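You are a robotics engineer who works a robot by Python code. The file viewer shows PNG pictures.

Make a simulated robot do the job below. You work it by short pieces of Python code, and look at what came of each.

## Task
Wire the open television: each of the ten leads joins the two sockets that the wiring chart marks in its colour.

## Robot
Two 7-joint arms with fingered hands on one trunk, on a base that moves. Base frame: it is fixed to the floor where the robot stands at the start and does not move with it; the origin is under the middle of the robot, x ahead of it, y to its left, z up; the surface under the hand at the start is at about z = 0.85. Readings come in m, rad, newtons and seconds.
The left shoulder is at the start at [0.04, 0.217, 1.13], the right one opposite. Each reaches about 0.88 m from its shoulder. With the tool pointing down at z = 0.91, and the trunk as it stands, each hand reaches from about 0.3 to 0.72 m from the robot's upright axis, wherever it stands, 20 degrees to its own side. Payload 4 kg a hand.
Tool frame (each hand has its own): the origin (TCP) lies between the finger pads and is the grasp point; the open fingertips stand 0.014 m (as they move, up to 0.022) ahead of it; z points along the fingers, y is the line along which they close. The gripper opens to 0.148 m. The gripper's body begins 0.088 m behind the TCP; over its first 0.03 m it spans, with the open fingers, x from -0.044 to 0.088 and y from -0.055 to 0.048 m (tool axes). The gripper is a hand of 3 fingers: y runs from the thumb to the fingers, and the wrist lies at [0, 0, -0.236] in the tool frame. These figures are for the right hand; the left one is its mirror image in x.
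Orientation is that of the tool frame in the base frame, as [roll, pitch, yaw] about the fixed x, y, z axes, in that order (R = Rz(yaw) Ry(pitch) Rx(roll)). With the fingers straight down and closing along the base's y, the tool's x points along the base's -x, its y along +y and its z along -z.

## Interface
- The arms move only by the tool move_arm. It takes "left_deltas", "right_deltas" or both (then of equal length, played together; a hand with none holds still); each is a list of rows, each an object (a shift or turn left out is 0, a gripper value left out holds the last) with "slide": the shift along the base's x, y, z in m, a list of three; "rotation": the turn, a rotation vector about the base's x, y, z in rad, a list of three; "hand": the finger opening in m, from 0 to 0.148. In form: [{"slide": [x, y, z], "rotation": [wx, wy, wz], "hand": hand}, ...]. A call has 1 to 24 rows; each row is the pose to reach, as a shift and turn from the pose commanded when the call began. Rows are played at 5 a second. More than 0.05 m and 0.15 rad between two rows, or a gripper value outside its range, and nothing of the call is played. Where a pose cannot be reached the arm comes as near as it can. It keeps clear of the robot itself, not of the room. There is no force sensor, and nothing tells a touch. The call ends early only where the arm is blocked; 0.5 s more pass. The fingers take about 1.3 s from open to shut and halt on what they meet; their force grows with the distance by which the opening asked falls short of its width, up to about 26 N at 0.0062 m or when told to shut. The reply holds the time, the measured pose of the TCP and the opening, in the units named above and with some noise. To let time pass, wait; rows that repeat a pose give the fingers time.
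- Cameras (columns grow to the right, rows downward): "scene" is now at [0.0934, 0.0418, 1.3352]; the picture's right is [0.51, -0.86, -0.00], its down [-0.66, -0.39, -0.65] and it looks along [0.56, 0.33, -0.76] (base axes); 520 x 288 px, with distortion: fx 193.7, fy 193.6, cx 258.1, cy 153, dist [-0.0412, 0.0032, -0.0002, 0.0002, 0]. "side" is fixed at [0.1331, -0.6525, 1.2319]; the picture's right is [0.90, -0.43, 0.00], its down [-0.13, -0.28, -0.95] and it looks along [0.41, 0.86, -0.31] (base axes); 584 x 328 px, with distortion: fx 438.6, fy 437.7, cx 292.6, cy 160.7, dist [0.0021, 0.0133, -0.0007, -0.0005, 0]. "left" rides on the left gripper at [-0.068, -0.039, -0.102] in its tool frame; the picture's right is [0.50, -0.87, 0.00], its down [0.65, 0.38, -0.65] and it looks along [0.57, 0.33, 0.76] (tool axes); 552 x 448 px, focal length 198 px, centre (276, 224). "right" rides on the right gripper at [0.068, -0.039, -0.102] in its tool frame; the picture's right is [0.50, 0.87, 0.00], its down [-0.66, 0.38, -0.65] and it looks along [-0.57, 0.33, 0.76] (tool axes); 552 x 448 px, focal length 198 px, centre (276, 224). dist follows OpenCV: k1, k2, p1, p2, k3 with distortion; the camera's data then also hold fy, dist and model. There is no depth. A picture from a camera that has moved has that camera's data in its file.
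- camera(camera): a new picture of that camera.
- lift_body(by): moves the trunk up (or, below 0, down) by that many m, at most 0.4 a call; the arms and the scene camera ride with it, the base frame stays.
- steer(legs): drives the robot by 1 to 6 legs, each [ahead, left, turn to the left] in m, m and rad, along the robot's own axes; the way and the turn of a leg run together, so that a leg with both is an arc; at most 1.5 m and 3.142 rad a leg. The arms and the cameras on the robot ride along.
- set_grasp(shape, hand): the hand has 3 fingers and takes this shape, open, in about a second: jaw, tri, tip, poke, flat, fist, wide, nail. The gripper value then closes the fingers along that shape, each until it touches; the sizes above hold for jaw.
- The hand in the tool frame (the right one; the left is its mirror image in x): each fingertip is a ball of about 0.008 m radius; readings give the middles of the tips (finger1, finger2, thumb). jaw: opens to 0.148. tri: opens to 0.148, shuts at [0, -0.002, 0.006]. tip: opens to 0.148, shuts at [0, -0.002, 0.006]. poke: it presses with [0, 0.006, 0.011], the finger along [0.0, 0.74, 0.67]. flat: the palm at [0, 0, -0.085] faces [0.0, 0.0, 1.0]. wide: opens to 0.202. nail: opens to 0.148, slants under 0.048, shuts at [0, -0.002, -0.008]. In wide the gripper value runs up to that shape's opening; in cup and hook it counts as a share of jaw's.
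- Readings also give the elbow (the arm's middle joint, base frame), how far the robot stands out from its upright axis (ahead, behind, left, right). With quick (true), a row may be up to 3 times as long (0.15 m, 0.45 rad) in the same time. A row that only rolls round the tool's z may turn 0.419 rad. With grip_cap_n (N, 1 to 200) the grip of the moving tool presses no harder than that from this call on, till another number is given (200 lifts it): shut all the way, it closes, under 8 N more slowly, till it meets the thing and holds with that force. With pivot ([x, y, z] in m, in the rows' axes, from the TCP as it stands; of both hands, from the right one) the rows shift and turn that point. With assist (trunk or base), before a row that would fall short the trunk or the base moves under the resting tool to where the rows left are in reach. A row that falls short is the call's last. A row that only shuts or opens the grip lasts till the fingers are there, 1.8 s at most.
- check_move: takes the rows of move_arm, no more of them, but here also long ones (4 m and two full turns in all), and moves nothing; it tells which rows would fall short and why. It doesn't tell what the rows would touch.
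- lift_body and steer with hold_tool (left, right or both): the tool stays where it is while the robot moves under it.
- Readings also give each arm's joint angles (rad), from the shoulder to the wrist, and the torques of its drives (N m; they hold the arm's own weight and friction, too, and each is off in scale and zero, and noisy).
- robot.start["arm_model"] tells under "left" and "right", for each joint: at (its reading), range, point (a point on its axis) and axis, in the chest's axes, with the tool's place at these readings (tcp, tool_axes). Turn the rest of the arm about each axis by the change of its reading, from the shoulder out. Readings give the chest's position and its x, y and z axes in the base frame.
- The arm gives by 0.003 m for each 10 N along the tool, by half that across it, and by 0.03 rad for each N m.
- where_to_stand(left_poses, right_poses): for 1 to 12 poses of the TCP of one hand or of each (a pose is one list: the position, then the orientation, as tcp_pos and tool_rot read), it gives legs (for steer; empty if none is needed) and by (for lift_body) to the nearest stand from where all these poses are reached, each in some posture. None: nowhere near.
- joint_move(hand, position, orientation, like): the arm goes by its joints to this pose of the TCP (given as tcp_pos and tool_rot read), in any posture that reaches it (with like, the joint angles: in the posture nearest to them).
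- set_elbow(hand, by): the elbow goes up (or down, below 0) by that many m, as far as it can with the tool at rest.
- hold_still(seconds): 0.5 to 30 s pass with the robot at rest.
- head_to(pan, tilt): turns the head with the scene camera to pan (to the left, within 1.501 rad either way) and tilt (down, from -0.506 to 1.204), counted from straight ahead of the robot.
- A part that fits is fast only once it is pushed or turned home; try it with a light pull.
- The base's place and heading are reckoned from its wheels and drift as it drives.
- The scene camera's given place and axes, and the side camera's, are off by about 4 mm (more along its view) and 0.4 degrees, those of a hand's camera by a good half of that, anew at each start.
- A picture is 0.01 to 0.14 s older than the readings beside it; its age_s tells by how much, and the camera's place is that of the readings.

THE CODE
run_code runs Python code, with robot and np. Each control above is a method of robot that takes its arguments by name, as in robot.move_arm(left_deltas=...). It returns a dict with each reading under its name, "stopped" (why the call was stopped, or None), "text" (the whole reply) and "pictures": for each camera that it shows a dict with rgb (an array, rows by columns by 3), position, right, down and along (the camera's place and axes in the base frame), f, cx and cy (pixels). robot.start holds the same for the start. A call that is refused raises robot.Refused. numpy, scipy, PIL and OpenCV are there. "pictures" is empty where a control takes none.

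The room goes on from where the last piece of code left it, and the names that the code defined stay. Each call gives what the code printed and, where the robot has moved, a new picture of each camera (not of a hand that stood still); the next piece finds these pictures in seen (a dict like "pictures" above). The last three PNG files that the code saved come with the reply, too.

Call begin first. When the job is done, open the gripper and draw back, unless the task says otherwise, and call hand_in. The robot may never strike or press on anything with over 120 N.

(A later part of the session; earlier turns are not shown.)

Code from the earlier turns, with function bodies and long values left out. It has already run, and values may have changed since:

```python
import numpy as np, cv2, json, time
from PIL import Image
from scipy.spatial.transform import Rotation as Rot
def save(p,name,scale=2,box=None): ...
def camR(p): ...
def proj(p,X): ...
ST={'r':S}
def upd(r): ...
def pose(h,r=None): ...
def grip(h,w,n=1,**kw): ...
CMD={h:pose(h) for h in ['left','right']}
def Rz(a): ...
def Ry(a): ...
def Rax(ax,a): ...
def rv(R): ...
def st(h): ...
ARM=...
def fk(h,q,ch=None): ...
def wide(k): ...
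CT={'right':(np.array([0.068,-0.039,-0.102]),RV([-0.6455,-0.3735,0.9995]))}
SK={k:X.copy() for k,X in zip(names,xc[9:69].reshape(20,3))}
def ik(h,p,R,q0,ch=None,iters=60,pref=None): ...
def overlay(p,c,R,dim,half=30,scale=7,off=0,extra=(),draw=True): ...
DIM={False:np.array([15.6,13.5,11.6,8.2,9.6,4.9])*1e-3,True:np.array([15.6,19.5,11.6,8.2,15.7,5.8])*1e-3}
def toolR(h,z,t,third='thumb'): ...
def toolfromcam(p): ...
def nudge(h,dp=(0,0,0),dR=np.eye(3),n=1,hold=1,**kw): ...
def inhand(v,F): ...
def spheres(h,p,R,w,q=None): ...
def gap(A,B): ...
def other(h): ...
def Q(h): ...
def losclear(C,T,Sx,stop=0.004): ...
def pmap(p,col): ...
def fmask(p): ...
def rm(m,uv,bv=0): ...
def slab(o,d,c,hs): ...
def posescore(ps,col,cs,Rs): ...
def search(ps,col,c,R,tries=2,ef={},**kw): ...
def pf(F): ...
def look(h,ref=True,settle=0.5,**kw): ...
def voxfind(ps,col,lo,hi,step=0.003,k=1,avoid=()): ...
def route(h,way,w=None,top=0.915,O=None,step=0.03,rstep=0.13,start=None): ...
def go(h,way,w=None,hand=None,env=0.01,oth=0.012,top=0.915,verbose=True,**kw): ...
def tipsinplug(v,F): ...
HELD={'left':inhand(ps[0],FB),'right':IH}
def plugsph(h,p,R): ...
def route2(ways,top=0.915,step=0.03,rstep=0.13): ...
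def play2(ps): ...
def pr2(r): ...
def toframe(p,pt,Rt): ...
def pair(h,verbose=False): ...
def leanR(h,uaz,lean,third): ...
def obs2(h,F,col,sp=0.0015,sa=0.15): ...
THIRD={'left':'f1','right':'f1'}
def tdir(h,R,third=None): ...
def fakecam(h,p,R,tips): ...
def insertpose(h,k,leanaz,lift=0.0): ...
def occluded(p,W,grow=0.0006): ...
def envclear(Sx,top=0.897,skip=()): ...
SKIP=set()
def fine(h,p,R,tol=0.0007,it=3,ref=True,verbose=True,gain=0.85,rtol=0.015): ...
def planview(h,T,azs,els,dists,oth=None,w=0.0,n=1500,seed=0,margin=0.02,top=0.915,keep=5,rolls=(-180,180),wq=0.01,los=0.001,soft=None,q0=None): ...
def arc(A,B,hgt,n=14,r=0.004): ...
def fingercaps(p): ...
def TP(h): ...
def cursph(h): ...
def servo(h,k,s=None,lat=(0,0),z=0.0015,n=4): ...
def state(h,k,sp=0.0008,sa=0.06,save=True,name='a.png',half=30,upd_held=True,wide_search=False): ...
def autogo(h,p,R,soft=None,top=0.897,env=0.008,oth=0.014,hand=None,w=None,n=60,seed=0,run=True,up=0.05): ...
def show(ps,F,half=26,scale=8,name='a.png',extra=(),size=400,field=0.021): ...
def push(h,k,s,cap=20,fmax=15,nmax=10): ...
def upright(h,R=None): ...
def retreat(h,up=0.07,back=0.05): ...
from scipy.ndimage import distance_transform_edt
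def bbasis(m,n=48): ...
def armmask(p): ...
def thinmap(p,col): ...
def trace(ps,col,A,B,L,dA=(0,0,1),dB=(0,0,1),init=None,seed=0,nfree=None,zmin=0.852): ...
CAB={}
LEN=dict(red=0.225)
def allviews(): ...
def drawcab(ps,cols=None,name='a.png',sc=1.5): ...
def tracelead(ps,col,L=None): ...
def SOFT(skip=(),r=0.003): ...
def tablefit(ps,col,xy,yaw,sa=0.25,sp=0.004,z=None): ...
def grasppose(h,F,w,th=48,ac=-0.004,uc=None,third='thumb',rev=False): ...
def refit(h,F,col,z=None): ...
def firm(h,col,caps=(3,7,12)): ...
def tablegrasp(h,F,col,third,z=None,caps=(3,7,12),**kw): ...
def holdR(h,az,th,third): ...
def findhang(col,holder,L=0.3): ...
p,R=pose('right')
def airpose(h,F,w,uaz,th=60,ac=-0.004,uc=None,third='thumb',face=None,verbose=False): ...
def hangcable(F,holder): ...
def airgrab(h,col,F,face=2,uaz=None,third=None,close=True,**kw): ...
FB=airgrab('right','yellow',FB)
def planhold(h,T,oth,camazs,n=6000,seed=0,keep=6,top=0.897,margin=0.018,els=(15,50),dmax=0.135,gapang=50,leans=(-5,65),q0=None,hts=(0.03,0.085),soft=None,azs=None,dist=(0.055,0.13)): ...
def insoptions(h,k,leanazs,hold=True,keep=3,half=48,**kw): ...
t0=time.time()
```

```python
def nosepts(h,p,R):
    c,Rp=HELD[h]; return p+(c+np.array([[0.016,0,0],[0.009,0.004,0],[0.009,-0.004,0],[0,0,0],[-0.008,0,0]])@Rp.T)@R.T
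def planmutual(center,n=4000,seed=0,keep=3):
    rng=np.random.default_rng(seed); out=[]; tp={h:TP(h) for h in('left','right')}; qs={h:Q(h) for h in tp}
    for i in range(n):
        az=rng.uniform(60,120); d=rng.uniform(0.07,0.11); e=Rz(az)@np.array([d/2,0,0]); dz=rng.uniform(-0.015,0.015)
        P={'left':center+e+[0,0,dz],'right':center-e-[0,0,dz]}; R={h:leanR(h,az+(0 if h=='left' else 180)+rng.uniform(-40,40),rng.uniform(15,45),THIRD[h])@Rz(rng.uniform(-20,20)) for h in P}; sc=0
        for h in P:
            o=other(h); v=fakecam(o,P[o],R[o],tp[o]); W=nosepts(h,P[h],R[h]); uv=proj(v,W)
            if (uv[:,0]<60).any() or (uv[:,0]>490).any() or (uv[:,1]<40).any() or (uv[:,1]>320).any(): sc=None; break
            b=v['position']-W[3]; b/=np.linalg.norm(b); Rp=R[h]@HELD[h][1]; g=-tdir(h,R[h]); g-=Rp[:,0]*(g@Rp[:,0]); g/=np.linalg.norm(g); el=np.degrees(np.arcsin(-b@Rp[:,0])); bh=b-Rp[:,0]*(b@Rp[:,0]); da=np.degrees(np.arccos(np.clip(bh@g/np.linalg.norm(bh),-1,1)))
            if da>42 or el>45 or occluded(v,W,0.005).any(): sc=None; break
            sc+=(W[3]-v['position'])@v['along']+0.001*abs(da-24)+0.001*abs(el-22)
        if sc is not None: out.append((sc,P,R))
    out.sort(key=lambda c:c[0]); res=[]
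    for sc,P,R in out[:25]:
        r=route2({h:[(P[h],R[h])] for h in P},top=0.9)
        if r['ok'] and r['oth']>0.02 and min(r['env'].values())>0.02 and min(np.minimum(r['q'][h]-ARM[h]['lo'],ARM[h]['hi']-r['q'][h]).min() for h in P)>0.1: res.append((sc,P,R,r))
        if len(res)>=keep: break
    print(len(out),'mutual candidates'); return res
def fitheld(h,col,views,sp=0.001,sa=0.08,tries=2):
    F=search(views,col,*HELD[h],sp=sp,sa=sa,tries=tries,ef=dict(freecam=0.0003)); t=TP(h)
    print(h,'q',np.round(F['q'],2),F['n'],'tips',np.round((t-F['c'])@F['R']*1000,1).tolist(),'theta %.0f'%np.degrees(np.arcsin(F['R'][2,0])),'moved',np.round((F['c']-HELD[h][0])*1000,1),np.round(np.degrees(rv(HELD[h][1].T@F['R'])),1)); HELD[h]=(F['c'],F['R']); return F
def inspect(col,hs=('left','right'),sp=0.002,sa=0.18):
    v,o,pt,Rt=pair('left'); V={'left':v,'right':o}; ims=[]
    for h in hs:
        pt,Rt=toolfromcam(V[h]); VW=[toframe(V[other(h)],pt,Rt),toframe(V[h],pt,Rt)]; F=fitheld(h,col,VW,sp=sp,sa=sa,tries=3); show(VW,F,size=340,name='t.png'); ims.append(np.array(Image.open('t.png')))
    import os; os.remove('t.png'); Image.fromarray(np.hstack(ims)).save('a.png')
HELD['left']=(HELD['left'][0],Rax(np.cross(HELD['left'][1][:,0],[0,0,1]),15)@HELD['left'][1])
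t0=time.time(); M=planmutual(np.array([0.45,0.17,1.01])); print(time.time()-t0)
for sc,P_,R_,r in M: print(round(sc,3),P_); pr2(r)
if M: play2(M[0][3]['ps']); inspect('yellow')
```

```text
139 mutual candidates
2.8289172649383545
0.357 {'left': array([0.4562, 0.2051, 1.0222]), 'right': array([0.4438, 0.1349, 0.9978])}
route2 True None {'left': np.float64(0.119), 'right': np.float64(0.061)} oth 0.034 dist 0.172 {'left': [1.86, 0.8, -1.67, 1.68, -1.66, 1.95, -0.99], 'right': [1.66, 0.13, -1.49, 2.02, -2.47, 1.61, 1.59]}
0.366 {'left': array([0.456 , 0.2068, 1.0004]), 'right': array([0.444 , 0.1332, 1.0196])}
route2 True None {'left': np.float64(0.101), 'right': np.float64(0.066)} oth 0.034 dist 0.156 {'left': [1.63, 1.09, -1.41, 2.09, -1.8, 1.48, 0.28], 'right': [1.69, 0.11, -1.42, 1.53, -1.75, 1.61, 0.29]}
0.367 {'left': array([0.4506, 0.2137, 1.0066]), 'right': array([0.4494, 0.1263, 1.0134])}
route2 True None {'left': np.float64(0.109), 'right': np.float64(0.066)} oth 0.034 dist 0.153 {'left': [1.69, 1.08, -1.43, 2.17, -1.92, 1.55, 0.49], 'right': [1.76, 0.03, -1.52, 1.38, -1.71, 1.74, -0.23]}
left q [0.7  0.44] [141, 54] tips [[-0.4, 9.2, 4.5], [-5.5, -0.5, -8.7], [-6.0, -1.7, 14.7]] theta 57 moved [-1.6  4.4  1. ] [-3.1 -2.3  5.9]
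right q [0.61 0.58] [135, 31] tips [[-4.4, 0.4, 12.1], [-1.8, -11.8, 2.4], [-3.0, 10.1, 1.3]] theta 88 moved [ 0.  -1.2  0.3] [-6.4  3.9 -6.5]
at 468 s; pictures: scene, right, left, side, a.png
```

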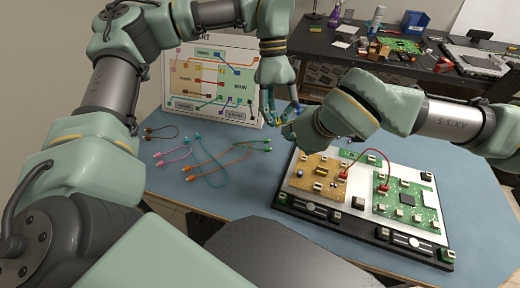

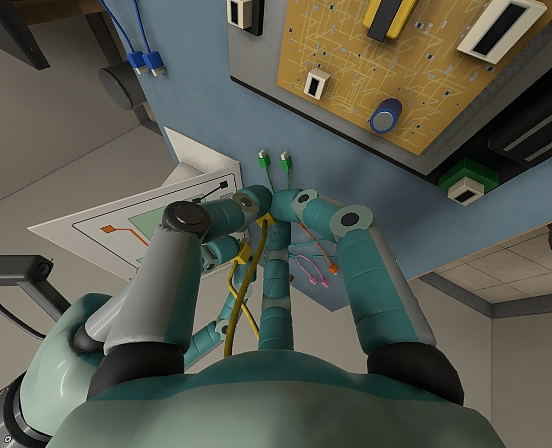

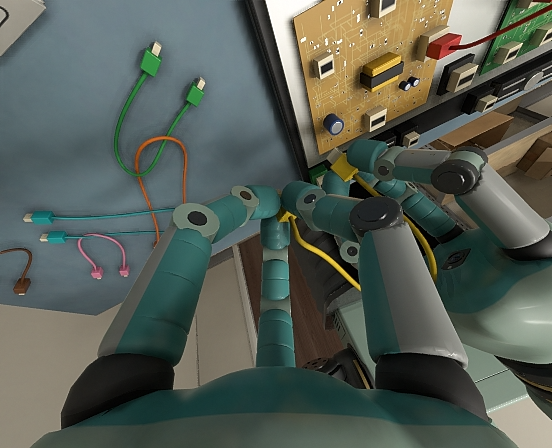

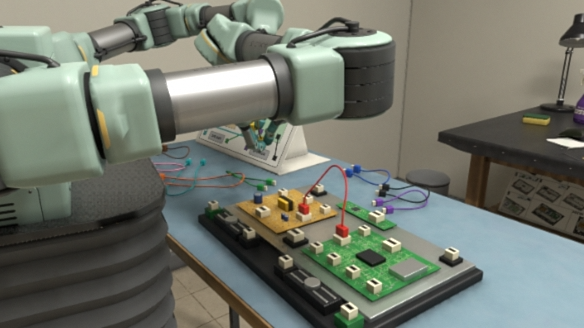

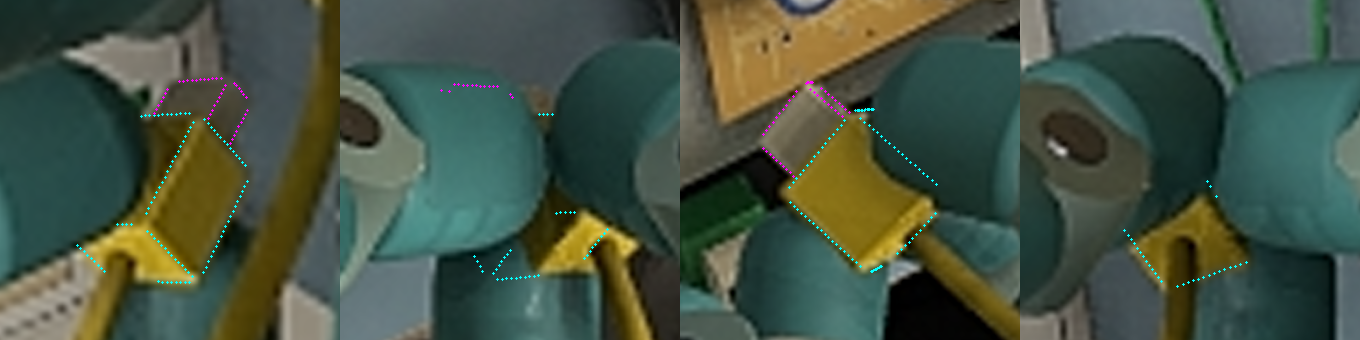

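```python
_ps0=globals().get('_ps0',posescore); SCTX={}
def blobrays(p,col,c):
    key=('_b',col,tuple(np.round(c,3)))
    if key in p: return p[key]
    px=((c-p['position'])@p['along'])/p['f']; P=(pmap(p,col)>0.5).astype(np.uint8)
    if col in('teal','black','green','brown'): P=P*(1-cv2.dilate(fmask(p),np.ones((3,3),np.uint8))) if col=='teal' else P*0 if col!='green' else P*(1-cv2.erode(fmask(p),np.ones((3,3),np.uint8)))*0
    k=int(0.0052/px)|1; P=cv2.morphologyEx(P,cv2.MORPH_OPEN,cv2.getStructuringElement(cv2.MORPH_ELLIPSE,(k,k))); vv,uu=np.nonzero(P)
    d=np.c_[(uu-p['cx'])/p['f'],(vv-p['cy'])/p['f'],np.ones(len(uu))]@camR(p).T; d/=np.linalg.norm(d,axis=1)[:,None]; b=c-p['position']
    ok=np.linalg.norm(np.cross(d,b),axis=1)<0.017; d=d[ok]; n=len(d)
    if n>50: d=d[np.random.default_rng(0).choice(n,50,replace=False)]
    p[key]=(d,np.sqrt(n)*2.5); return p[key]
def boxdist(X,hs): return np.linalg.norm(np.maximum(abs(X)-hs,0),axis=-1)
def posescore(ps,col,cs,Rs):
    s=_ps0(ps,col,cs,Rs); hs=DIM[wide(col)][:3]/2
    for p in ps:
        if 'dist' in p or 'c0' not in SCTX: continue
        d,wt=blobrays(p,col,SCTX['c0'])
        if len(d):
            o=np.einsum('nji,nj->ni',Rs,p['position']-cs)[:,None]; tn,tf=slab(o,d@Rs,0,hs+0.0002); s=s+wt*((tn<tf).mean(1)-1)
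    if SCTX.get('tips') is not None:
        X=np.einsum('nji,nkj->nki',Rs,SCTX['tips'][None]-cs[:,None]); d=boxdist(X,hs+0.0002)*1000
        s=s-3*(np.maximum(abs(d-5.2)-0.9,0)**2).sum(1)
    return s
_search0=globals().get('_search0',search)
def search(ps,col,c,R,tips=None,**kw):
    SCTX.update(c0=np.array(c,float),tips=tips)
    for p in ps:
        m=cv2.dilate(fmask(p),np.ones((2,2),np.uint8)).astype(np.float32)
        if col not in('teal','black','green'): m=m*(1-cv2.dilate((pmap(p,col)>0.5).astype(np.uint8),np.ones((3,3),np.uint8)))
        p['_mf']=m
    try: return _search0(ps,col,c,R,**kw)
    finally: SCTX.clear()
def fitheld(h,col,views,sp=0.001,sa=0.08,tries=2):
    t=TP(h); F=search(views,col,*HELD[h],tips=t,sp=sp,sa=sa,tries=tries,ef=dict(freecam=0.0003))
    print(h,'q',np.round(F['q'],2),F['n'],F['s'],'tips',np.round((t-F['c'])@F['R']*1000,1).tolist(),'theta %.0f'%np.degrees(np.arcsin(F['R'][2,0])),'moved',np.round((F['c']-HELD[h][0])*1000,1),np.round(np.degrees(rv(HELD[h][1].T@F['R'])),1)); HELD[h]=(F['c'],F['R']); return F
HELD['left']=(HELD['left'][0]+[0.0016,-0.0044,-0.001],HELD['left'][1])
inspect('yellow')
```

```text
left q [0.71 0.48] [150, 65] [59. 58. 58.] tips [[2.0, 13.1, 1.2], [-2.5, 3.1, -12.1], [-4.4, 2.6, 11.3]] theta 56 moved [ 0.6 -0.6  1.1] [1.5 3.3 0.8]
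right q [0.52 0.7 ] [136, 33] [118. 118. 117.] tips [[-4.2, 0.3, 12.7], [-1.7, -12.0, 3.1], [-2.9, 9.9, 1.9]] theta 88 moved [-0.4 -0.5 -0.1] [ 0.3 -0.6  0. ]
at 469 s; pictures: scene, side, a.png
```

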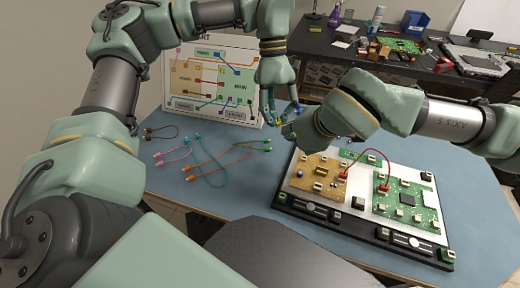

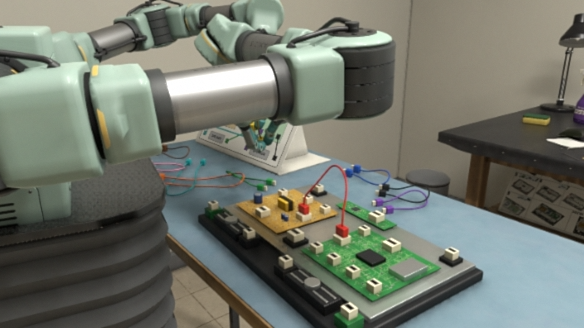

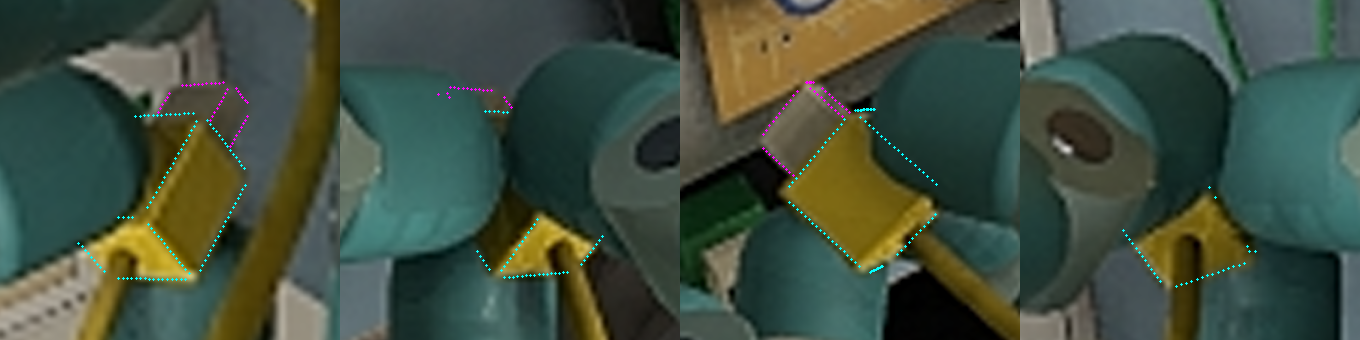

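```python
def _occ0(p,W,grow=0.0006):
    o=p['position']; occ=np.zeros(len(W),bool); d=W-o; L=np.linalg.norm(d,axis=1); d=d/L[:,None]
    if '_caps' not in p or p['_caps'][0] is not p.get('hands'):
        caps=fingercaps(p)+list(p.get('occ',[])); p['_caps']=(p.get('hands'),np.vstack([a+np.linspace(0,1,8)[:,None]*(b-a) for a,b,r in caps]) if caps else np.zeros((0,3)),np.repeat([c[2] for c in caps],8))
    C=p['_caps'][1]-o; r=p['_caps'][2]+grow
    if len(C)==0: return occ
    s=d@C.T; dd=(C*C).sum(1)-s*s; hw=np.sqrt(np.maximum(r*r-dd,0))
    return ((dd<r*r)&(s-hw<L[:,None])&(s>0)).any(1)
inspect('yellow',sp=0.001,sa=0.08)
def dualto(goal,soft=None,dmax=0.17,top=0.897,n=25,seed=0,run=True,zs=(1.03,1.05,1.0,1.07),oth=0.012):
    rng=np.random.default_rng(seed); cur={h:pose(h) for h in goal}; best=None
    for i in range(n):
        z=zs[i%len(zs)]; ways={}; sp=0.0 if i<4 else rng.uniform(0,0.03); sep=(goal['left'][0]-goal['right'][0])*[1,1,0]; sep/=np.linalg.norm(sep); sep0=(cur['left'][0]-cur['right'][0])*[1,1,0]; sep0/=np.linalg.norm(sep0); j=rng.normal(size=3)*0.02*(i>=4)*[1,1,0]
        for h,sg in (('left',1),('right',-1)):
            p0,R0=cur[h]; p1,R1=goal[h]; a=p0.copy(); a[2]=max(a[2],z-0.01); b=p1.copy(); b[2]=max(z,b[2]); e=rng.normal(size=3)*0.012*(i>=8)
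            ways[h]=[(a+sg*sep0*(0.012+sp),R0),(b+sg*sep*sp+j+e,R1),(p1+[0,0,0.025],R1),(p1,R1)]
        r=route2(ways,top=top)
        if not r['ok']: continue
        gs=1
        if soft is not None:
            for h in goal:
                for p,R in r['ps'][h][:-1]: gs=min(gs,gap(np.vstack([spheres(h,p,R,TP(h)),plugsph(h,p,R)]),soft))
        r['soft']=gs
        if r['oth']>oth and min(r['env'].values())>0.005 and r['dist']<dmax:
            sc=min(gs,0.006)*10-0.0005*len(r['ps']['left'])
            if best is None or sc>best[0]: best=(sc,r)
            if gs>0.004 or i>=7: break
        last=r
    if best is None: pr2(last); raise RuntimeError('no dual route')
    r=best[1]; pr2(r); print('soft %.3f n %d'%(r['soft'],len(r['ps']['left'])))
    if run: play2(r['ps'])
    return r
OP=insoptions('right','yellowB',[189]); pI,RI,V=OP[189]
r=dualto({'right':(pI+[0,0,0.02],RI),'left':(V[0][1],V[0][2])},SOFT())
s=state('right','yellowB',wide_search=True,name='b.png')
```

```text
left q [0.6  0.75] [140, 48] [47. 47. 46.] tips [[1.9, 12.6, 1.8], [-2.9, 2.6, -11.3], [-3.5, 1.7, 12.1]] theta 59 moved [ 0.1  0.7 -0.6] [-0.7 -3.  -2.3]
right q [0.62 0.71] [112, 21] [123. 123. 123.] tips [[-4.2, 0.3, 12.7], [-1.7, -11.9, 2.9], [-2.7, 10.0, 1.8]] theta 88 moved [ 0.   0.1 -0.1] [-0.3  0.4  0.3]
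lean 189 env 0.0068 lim 0.71 soft -0.007 [ 1.61  0.46 -1.6   1.64 -2.16  1.86  1.41]
     0.143 [0.5611 0.018  0.9323] [ 1.71  0.15 -1.76  1.1  -1.76  1.81 -1.52] {'camaz': 37, 'el': 48, 'dist': 0.179, 'az': 78, 'uaz': 31, 'lean': 10, 'roll': 18, 'uv': [430.0, 66.0], 'pen': 0.0}
     0.149 [0.5694 0.0153 0.9376] [ 1.69  0.04 -1.82  0.75 -1.66  2.01 -2.01] {'camaz': 32, 'el': 46, 'dist': 0.185, 'az': 74, 'uaz': 25, 'lean': 20, 'roll': 22, 'uv': [393.0, 45.0], 'pen': 0.0}
     0.15 [0.5443 0.0158 0.9324] [ 1.63  0.17 -1.71  0.92 -1.58  1.93 -1.69] {'camaz': 42, 'el': 40, 'dist': 0.184, 'az': 86, 'uaz': 38, 'lean': 29, 'roll': 20, 'uv': [376.0, 53.0], 'pen': 0.0}
route2 True None {'left': np.float64(0.022), 'right': np.float64(0.018)} oth 0.022 dist 0.126 {'left': [1.71, 0.15, -1.76, 1.1, -1.77, 1.82, -1.52], 'right': [1.65, 0.46, -1.59, 1.63, -2.13, 1.89, 1.39]}
soft 0.002 n 14
tip [-1.5  0.5  9.4] tilt [-5.1 -0.3] yaw -0.5 q [0.62 0.55] [106, 20] ref 3 7 slip [-0.   0.3 -0.8] [-1.   5.2 -0.5] tz 32.8 F [ 0.4 -0.5  1. ]
at 474 s; pictures: scene, right, left, side, a.png, b.png
```

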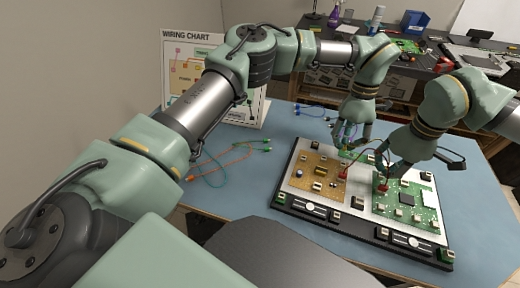

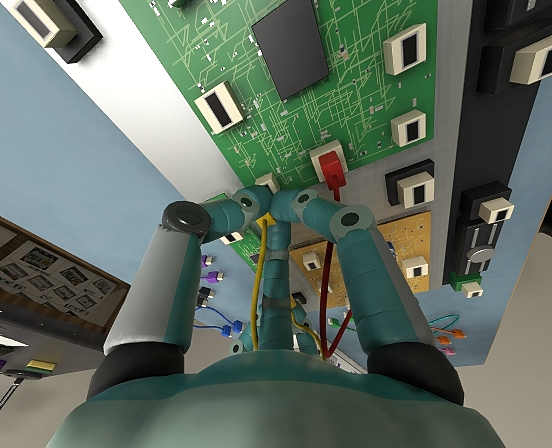

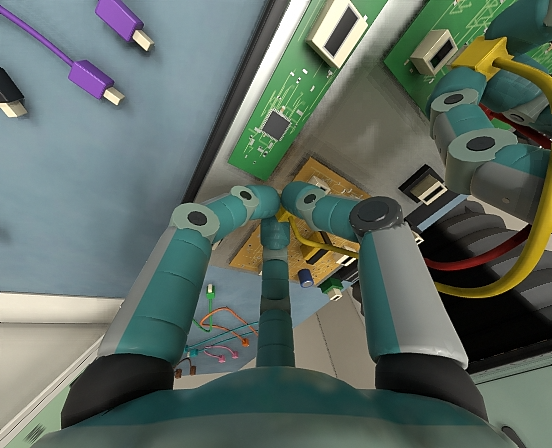

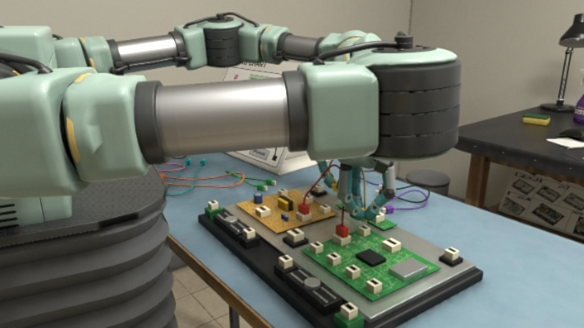

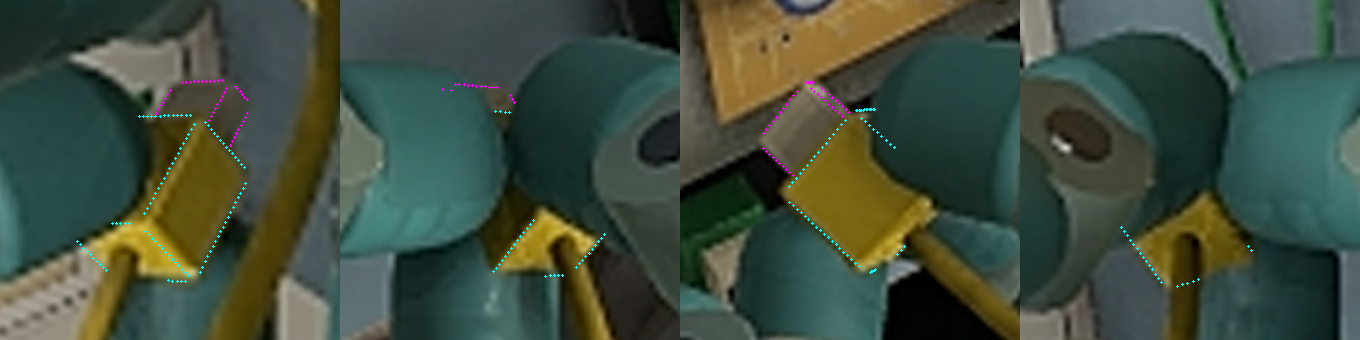

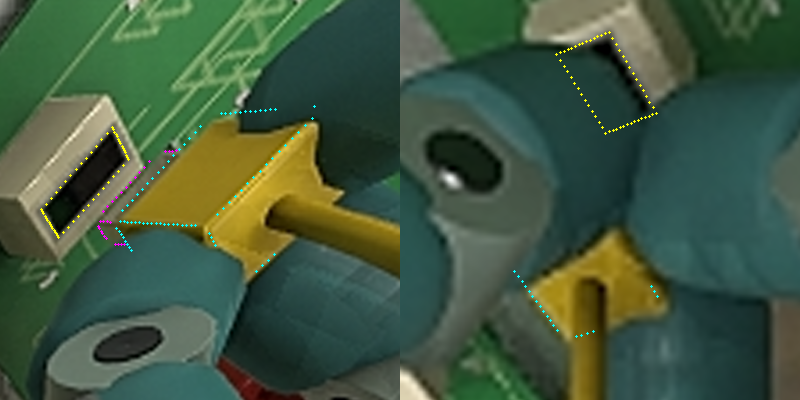

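```python
def addview(h,VW):
    v,o,pt,Rt=pair(h); VW.append(toframe(o,pt,Rt)); return toframe(v,pt,Rt)
VW=[toframe(s['o'],s['pt'],s['Rt'])]; VW[0].pop('clipz',None)
p0,R0=CMD['right']; vv=fakecam('left',*pose('left'),TP('left'))
for dz,yw,dx in [(0.03,0,-0.0),(0.03,-25,0.0)]:
    p=p0+[dx,0.0,dz]; print(proj(vv,p+[0,0,-0.012]))
    go('right',[(p+[0,0.0,0],Rz(yw)@R0)],top=0.896,oth=0.008,verbose=False); own=addview('right',VW)
VW.append(own); F=fitheld('right','yellow',VW); show(VW,F)
```

```text
[[547.5373  77.2659]]
[[547.5373  77.2659]]
right q [0.55 0.43 0.25 0.48] [115, 120, 107, 29] [348. 349.] tips [[-3.1, 1.3, 13.0], [-1.4, -11.2, 3.4], [-2.4, 10.6, 1.8]] theta 83 moved [-0.2  0.2 -0.9] [1.1 0.7 0.1]
at 477 s; pictures: scene, right, side, a.png
```

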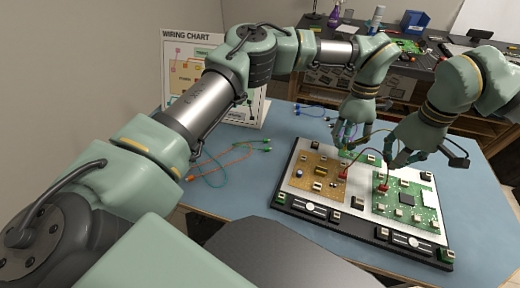

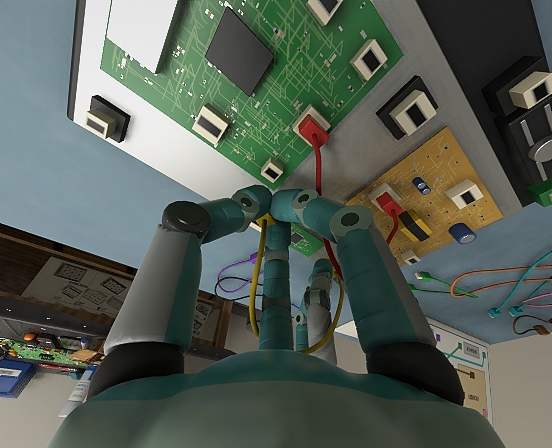

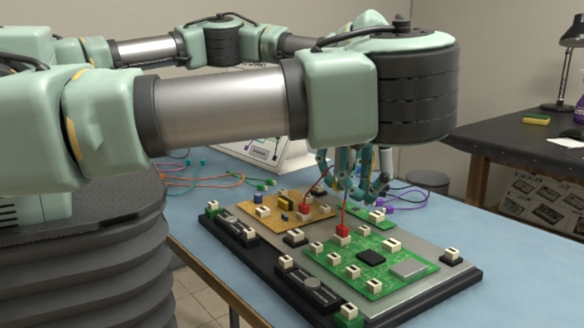

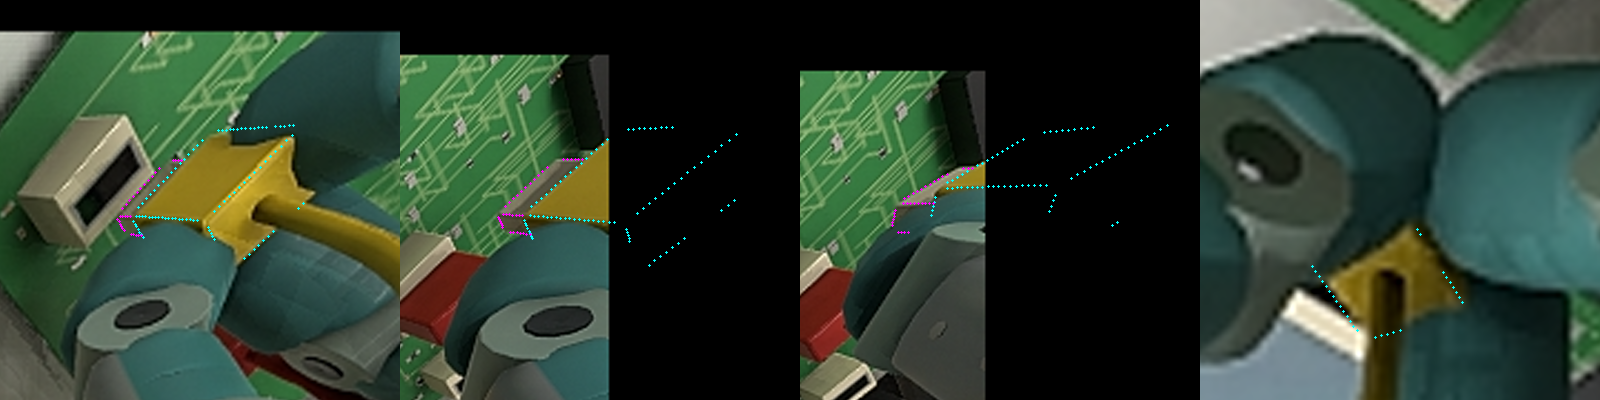

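```python
pI,RI,yd=insertpose('right','yellowB',189); go('right',[(pI+[0,0,0.03],RI),(pI+[0,0,0.014],RI)],top=0.896,env=0.002,verbose=False,step=0.012)
s=state('right','yellowB',save=False); s=servo('right','yellowB',s)
if abs(s['tip'][0])<0.5 and abs(s['tip'][1])<0.7: s=push('right','yellowB',s,cap=14)
```

```text
tip [-0.1  0.6  5.1] tilt [-2.4  0. ] yaw 1.5 q [0.68 0.44] [119, 27] ref 2 7 slip [ 0.1 -0.2 -0.8] [-0.5  2.5  1.2] tz 27.8 F [-0.1 -1.   1. ]
tip [-1.1 -0.1  1. ] tilt [-1.  -0.9] yaw -2.1 q [0.7  0.66] [105, 32] ref 2 7 slip [-0.6  0.  -0.6] [-1.2  0.1 -2.5] tz 24.0 F [-0.  -0.2  1.8]
tip [-0.8  0.2  1.6] tilt [-0.1 -1.1] yaw -0.7 q [0.75 0.56] [106, 32] ref 2 6 slip [ 0.   0.1 -0.1] [-0.6 -0.1 -0.2] tz 24.5 F [-0.3 -0.2  1.8]
tip [ 0.6 -0.3  1.6] tilt [-0.   1.4] yaw 1.6 q [0.6  0.61] [119, 28] ref 2 6 slip [ 0.5 -0.1  0.9] [1.2 0.1 1.8] tz 23.7 F [-0.6  0.3  2. ]
tip [-0.1 -0.7  1.2] tilt [ 0.5 -1.5] yaw -2.0 q [0.66 0.53] [104, 32] ref 2 6 slip [-0.6 -0.  -0.7] [-1.5 -0.7 -2.3] tz 24.0 F [-0.2  0.3  1.8]
[[-3.7, 1.8, 12.4], [-2.9, -11.1, 3.3], [-3.2, 10.7, 0.9]]
tip [-1.2 -0.5 -1. ] tilt [-0.9 -1.9] yaw -0.5 q [0.77 0.65] [84, 26] ref 2 6 slip [ 0.1 -0.4  0.2] [-0.7  1.4  1.5] tz 21.6 F [-0.3 -1.2  1.2]
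tip [-1.3  0.2 -2.4] tilt [-5.8 -0.7] yaw 2.9 q [0.74 0.4 ] [88, 20] ref 2 6 slip [0.3 1.2 0.6] [-0.4  4.7  3.3] tz 19.5 F [0.8 0.7 3.9]
tip [-2.8 -1.3 -6.4] tilt [-1.9 -1.6] yaw 1.2 q [0.29 0.13] [70, 23] ref 1 5 slip [-0.8 -1.3 -0.6] [-1.2 -1.  -1.8] tz 15.7 F [-1.3 -0.2  4.5]
poor fit
[[1.8, 0.2, 9.5], [0.7, -8.5, 3.0], [1.4, 5.2, 3.2]]
at 491 s; pictures: scene, right, side, b.png, a.png
```

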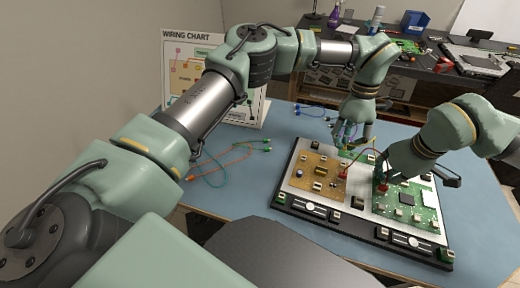

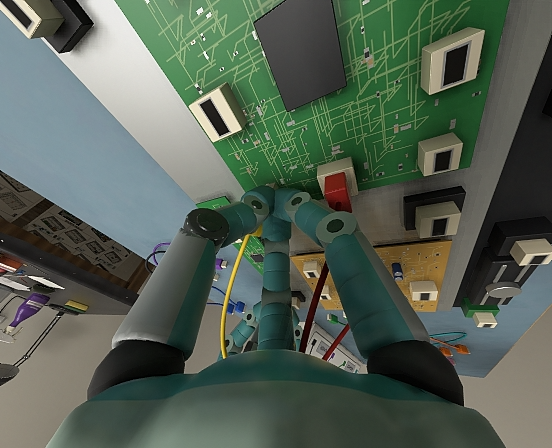

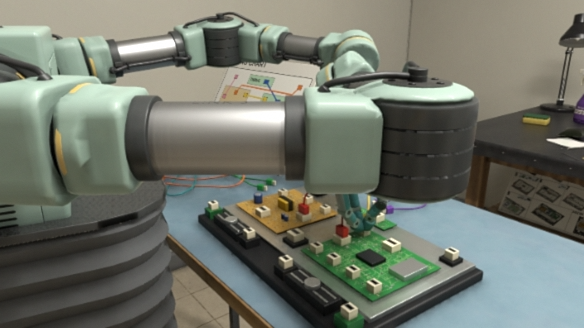

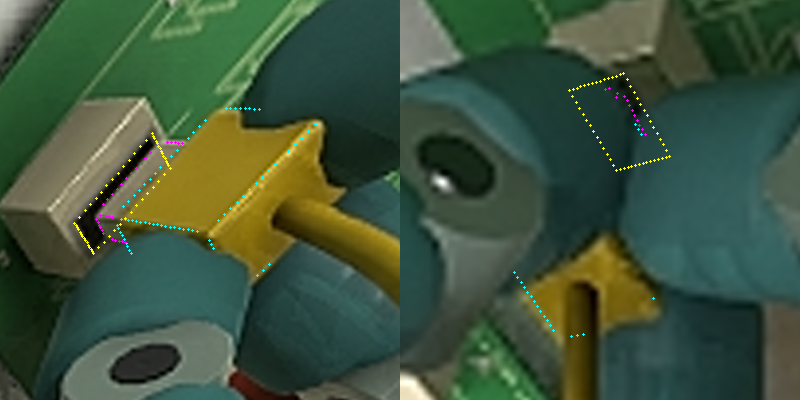

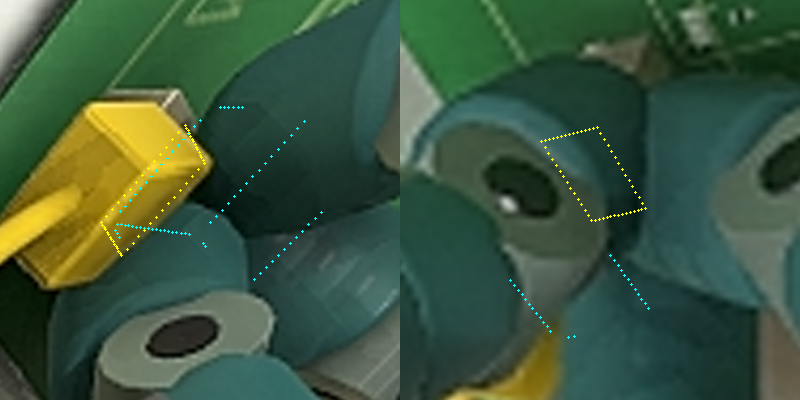

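```python
HELD['right']=None
nudge('right',[0,0,0.015],n=4,hold=1); grip('right',0.02); p,R=pose('right')
go('right',[(p+[0.005,-0.01,0.05],R),(p+[0.0,-0.07,0.11],R)],top=0.896,env=0,step=0.015,verbose=False)
vl=look('left'); save(vl,'b.png',2,(276,0,552,200))
p,R=pose('left'); go('left',[(p+[0,0,0.08],R),(np.array([0.53,0.04,1.17]),leanR('left',60,0,'f1')),(np.array([0.43,0.21,1.16]),leanR('left',90,-5,'f1'))],top=0.896,step=0.015)
upd(robot.hold_still(seconds=1)); print(TP('left')*1000)
```

```text
route left ok True env 0.038 oth 0.096 lim 0.61 [ 2.29  0.67 -1.77  1.76 -1.83  2.26 -0.27] 31
[[ -5.2   1.8   4.7]
 [ 11.    7.3   6.5]
 [ -0.1 -13.3   5.3]]
at 505 s; pictures: scene, right, left, side, b.png
```

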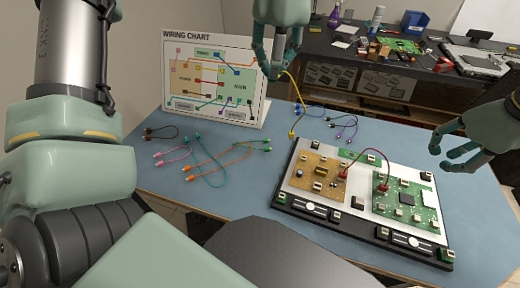

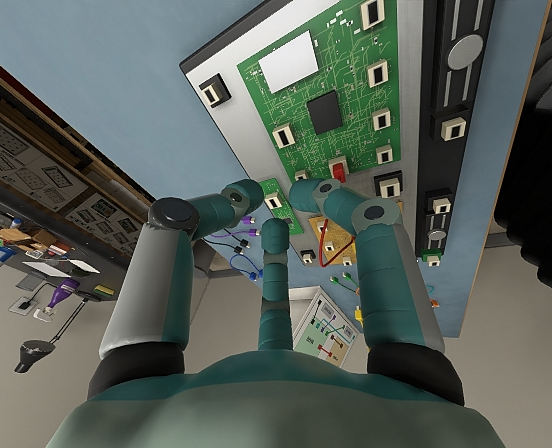

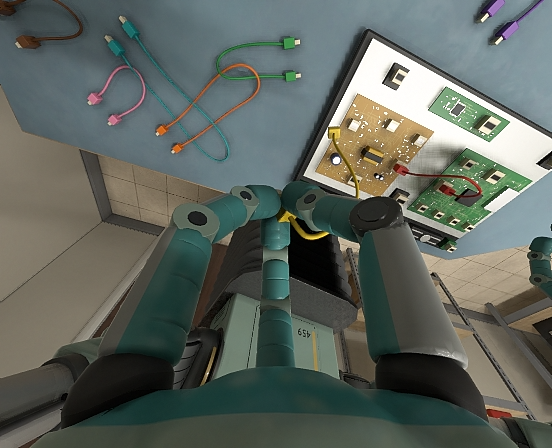

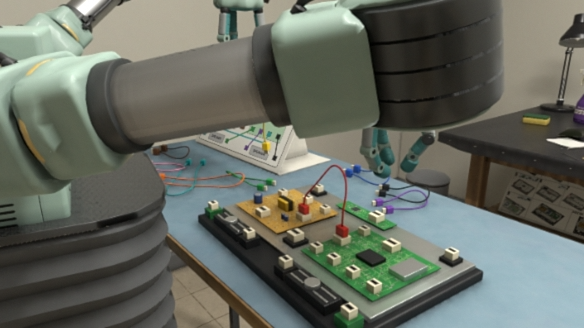

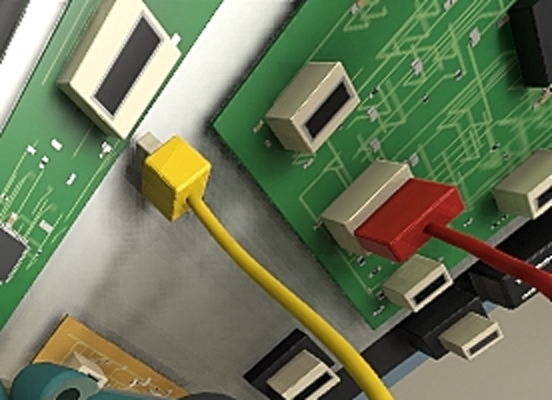

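```python
def trace(ps,col,A,B,L,dA=(0,0,1),dB=(0,0,1),init=None,seed=0,nfree=None,zmin=0.852):
    nfree=nfree or max(3,int(L/0.07)); Bm=bbasis(nfree+4); rng=np.random.default_rng(seed); DT=[]
    for p in ps:
        m=armmask(p)>0; tm=thinmap(p,col)
        if col in('teal','green','black'): tm=tm&~m
        DT.append((distance_transform_edt(~tm).astype(np.float32),m.astype(np.float32)))
    ends=np.array([A,A+np.array(dA)*0.012,B+np.array(dB)*0.012,B]); span=np.linalg.norm(B-A); hgt=max(0.02,np.sqrt(max(L*L-span*span,0))*0.42)
    t=np.linspace(0,1,nfree+2)[1:-1]; mu=A+(B-A)*t[:,None]+np.outer(np.sin(np.pi*t)**0.6,[0,0,hgt]) if init is None else init
    def curve(X): return np.einsum('sk,nkd->nsd',Bm,np.concatenate([np.broadcast_to(ends[:2],(len(X),2,3)),X,np.broadcast_to(ends[2:],(len(X),2,3))],1))
    def cost(X,cl):
        C=curve(X); D=np.diff(C,axis=1); sl=np.linalg.norm(D,axis=2); s=0; w=np.c_[sl,sl[:,-1]]; w/=w.sum(1,keepdims=True)
        for p,(dt,m) in zip(ps,DT):
            uv=proj(p,C.reshape(-1,3)).reshape(len(X),-1,2); d=np.minimum(rm(dt,uv,999)*abs((C-p['position'])@p['along'])/p['f'],cl)/cl; mm=rm(m,uv,1)
            s=s+((d*(1-mm)+mm*np.minimum(d,0.6))*w).sum(1)
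        T=D/(sl[...,None]+1e-9); bend=(np.linalg.norm(np.diff(T,axis=1),axis=2)**2/(sl[:,1:]+1e-4)).sum(1)
        return s/len(ps)+0.0003*bend+0.5*np.maximum(abs(sl.sum(1)/L-1)-0.08,0)+20*np.maximum(zmin-C[...,2],0).mean(1)
    n=700; X=mu+rng.normal(size=(n*2,1,3))*0.03+rng.normal(size=(n*2,nfree,3))*0.015; sg=0.016
    for it in range(22):
        c=cost(X,max(0.005,0.04*0.86**it)); o=np.argsort(c)[:40]; k=rng.choice(o[:40 if it<10 else 12],n); best=X[o[0]]
        X=np.concatenate([X[o],X[k]+rng.normal(size=(n,nfree,3))*sg*(rng.random((n,nfree,1))<0.5)*rng.uniform(0.3,1.4,(n,1,1))]); sg=max(sg*0.89,0.0015)
    return curve(best[None])[0],float(c[o[0]]),best
ps=allviews(); LEN['red']=0.235; tracelead([ps[0],ps[2],ps[3]],'red'); print(CAB['red'][::6])
def airpose(h,F,w,uaz,th=62,ac=-0.0045,uc=-0.005,third='thumb',face=None,verbose=False):
    R=F['R']; a=R[:,0]; want=Rz(uaz)@np.array([1.,0,0]); k=face or (1 if abs(R[:,1]@want)>abs(R[:,2]@want) else 2); u=R[:,k]*np.sign(R[:,k]@want); full=[0,0.020 if w else 0.014,0.012]
    H,Wd=full[k]/2,full[3-k]/2; s,c=np.sin(np.radians(th)),np.cos(np.radians(th)); z=a*s-u*c; t=a*c+u*s; rs=(Wd+0.0065)/0.866
    return F['c']+a*ac+u*uc+t*rs/2-z*0.005,toolR(h,z,t,third)
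def obs2(h,F,col,sp=0.0015,sa=0.15):
    v,o,pt,Rt=pair(h); ps=[v,o]; R=Rax(np.cross(F['R'][:,0],Rt[:,2]),10)@F['R']
    F=search(ps,col,F['c'],R,tips=pt+v['tips']@Rt.T,sp=sp,sa=sa,tries=2,ef=dict(freecam=0.0005)); pf(F); IH=inhand(v,F); HELD[h]=IH
    print('   w',ST['r'][h+'_width'],'tips',tipsinplug(v,F),'r',np.round(np.hypot(*v['tips'][:,:2].T)*1000,1),'theta %.0f'%np.degrees(np.arcsin(IH[1][2,0]))); return F,ps
VP={'right':(np.array([0.42,0.06,1.03]),leanR('right',-85,30,'f1')),'left':(np.array([0.44,0.18,1.03]),leanR('left',95,30,'f1'))}
autogo('right',*VP['right'],soft=SOFT(),hand=0.05)
FB,ps=findhang('yellow','left'); FB=airgrab('right','yellow',FB)
```

```text
red cost 0.26 len 0.225 top [ 0.514 -0.045  0.993]
[[ 0.469  -0.0053  0.912 ]
 [ 0.4765 -0.008   0.9343]
 [ 0.4919 -0.0146  0.9596]
 [ 0.5059 -0.0244  0.9811]
 [ 0.5135 -0.041   0.9923]
 [ 0.5117 -0.0657  0.9882]
 [ 0.5025 -0.0901  0.9673]
 [ 0.4906 -0.1057  0.9344]]
autogo right try 0 env 0.097 oth 0.041 [ 1.63  0.38 -1.33  1.91 -1.82  1.53  0.49] 12
[(array([0.463 , 0.1639, 0.979 ]), np.float32(0.8545008))]
c [0.4629 0.164  0.9793] a [ 0.003  0.025 -1.   ] Y [ 0.531 -0.847 -0.02 ] q [0.75 0.79] sd [0.4 0.5 0.6 1.  0.6 0.9] s [119. 119. 119.]
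Z az -148 dist 0.189
  opt -148 thumb oth 0.021 env 0.062 soft 0.141 lim 0.33 n 28
  opt -148 f1 oth 0.021 env 0.062 soft 0.113 lim 0.38 n 12
  opt 32 thumb no ik
  opt 32 f1 no ik
chosen -148 f1
autogo right try 0 env 0.080 oth 0.051 [ 1.73  0.03 -1.48  2.03 -2.46  1.83  1.94] 9
c [0.4691 0.1799 0.9785] a [-0.073 -0.331 -0.941] Y [-0.762 -0.591  0.267] q [0.54 0.32] sd [0.4 0.5 0.6 1.2 0.8 1. ] s [67. 68.]
Traceback (most recent call last):
  File "code83", line 34, in <module>
    FB,ps=findhang('yellow','left'); FB=airgrab('right','yellow',FB)
                                        ~~~~~~~^^^^^^^^^^^^^^^^^^^^^
  File "code75", line 30, in airgrab
    if F['q'][0]<0.55: show(ps,F); raise RuntimeError('poor fit')
                                   ^^^^^^^^^^^^^^^^^^^^^^^^^^^^^^
RuntimeError: poor fit
at 517 s; pictures: scene, right, side, a.png
```

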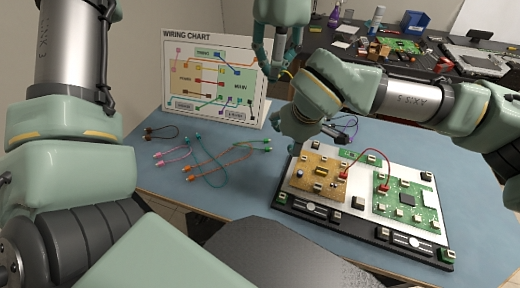

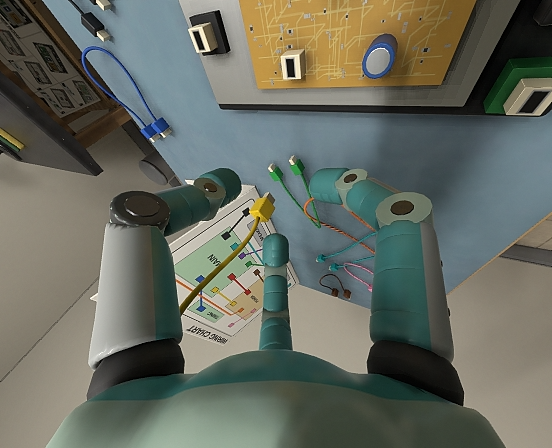

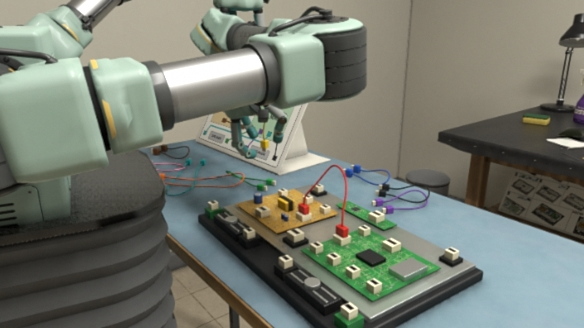

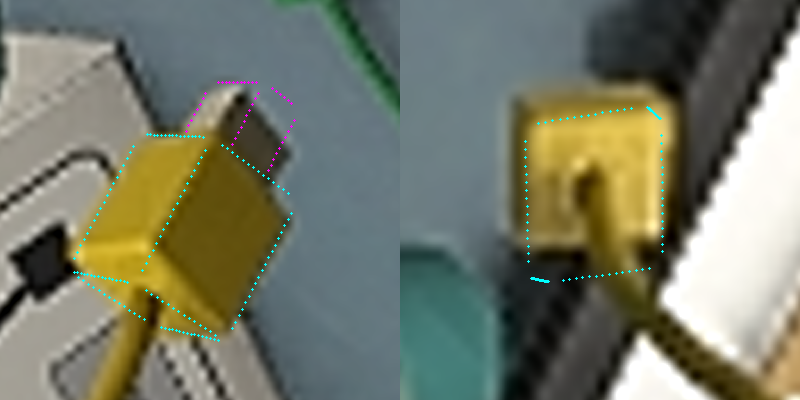

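```python
p,R=pose('right'); u=-R[:,2]*[1,1,0]; u/=np.linalg.norm(u); go('right',[(p+u*0.06+[0,-0.01,0.015],R)],verbose=False)
LEN['yellow']=0.235
def findhang(col,holder,L=None,tr=True):
    L=L or LEN[col]; upd(robot.hold_still(seconds=1)); ps=allviews(); pa,Ra=pose(holder)
    X=voxfind(ps[:3],col,np.maximum(pa+[-0.13,-0.13,-L-0.03],[0,-1,0.91]),pa+[0.13,0.13,-0.07]); 
    use=[p for p in ps[:2] if (lambda uv:10<uv[0]<542 and 10<uv[1]<340)(proj(p,X[0][0])[0])]
    if len(use)<2: use.append(ps[2])
    F=search(use,col,X[0][0],Ry(90),sp=0.002,sa=0.25,rollfree=True,tries=3,ef=dict(freecam=0.0005)); pf(F); print('vox %.2f'%X[0][1],'Z az %.0f'%np.degrees(np.arctan2(F['R'][1,2],F['R'][0,2])),'rel',np.round(F['c']-pa,3)); show(use,F,size=300)
    if tr:
        c,Rp=HELD[holder]; A=pa+Ra@(c-Rp[:,0]*0.008); dA=-Ra@Rp[:,0]; B=F['c']-F['R'][:,0]*0.008; g=(B-A)*[1,1,0]; n=max(3,int(L/0.07)); t=np.linspace(0,1,n+1)[:-1]
        init=B+g*0.3*(1-t)[:,None]+np.outer(1-t,[0,0,A[2]-B[2]+0.01]); init[0]=A+dA*0.03+g*0.5
        C,cst,_=trace(ps,col,A,B,L,dA,-F['R'][:,0],init=init); F['cab']=C; print('cord cost %.2f len %.3f'%(cst,np.linalg.norm(np.diff(C,axis=0),axis=1).sum()),np.round((C[::-6]-F['c'])*1000).tolist())
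    return F,ps
FB,ps=findhang('yellow','left')
for face in (2,1):
  for sg in (1,-1):
    u=FB['R'][:,face]*sg; az=np.degrees(np.arctan2(u[1],u[0]))
    print(face,round(az),[(th,round(gap(spheres('right',*airpose('right',FB,False,az,th=th,third='f1',face=face),0.03)[12*0:],np.c_[FB['cab'][:-6],np.full(42,0.002)]),3)) for th in (62,56,50)])
```

```text
c [0.4629 0.169  0.9784] a [ 0.03   0.036 -0.999] Y [ 0.596 -0.803 -0.011] q [0.71 0.76] sd [0.4 0.5 0.6 1.  0.9 2.1] s [69. 69. 69.]
vox 0.67 Z az -143 rel [ 0.033 -0.04  -0.181]
cord cost 0.39 len 0.219 [[-0.0, -0.0, 8.0], [-3.0, -2.0, 27.0], [-7.0, -8.0, 48.0], [-9.0, -21.0, 71.0], [-13.0, -29.0, 101.0], [-24.0, -22.0, 140.0], [-32.0, -4.0, 173.0], [-34.0, 17.0, 184.0]]
2 -143 [(62, np.float64(-0.011)), (56, np.float64(0.0)), (50, np.float64(0.011))]
2 37 [(62, np.float64(0.017)), (56, np.float64(0.017)), (50, np.float64(0.017))]
1 -53 [(62, np.float64(0.003)), (56, np.float64(0.008)), (50, np.float64(0.014))]
1 127 [(62, np.float64(0.003)), (56, np.float64(0.016)), (50, np.float64(0.016))]
at 521 s; pictures: scene, right, side, a.png
```

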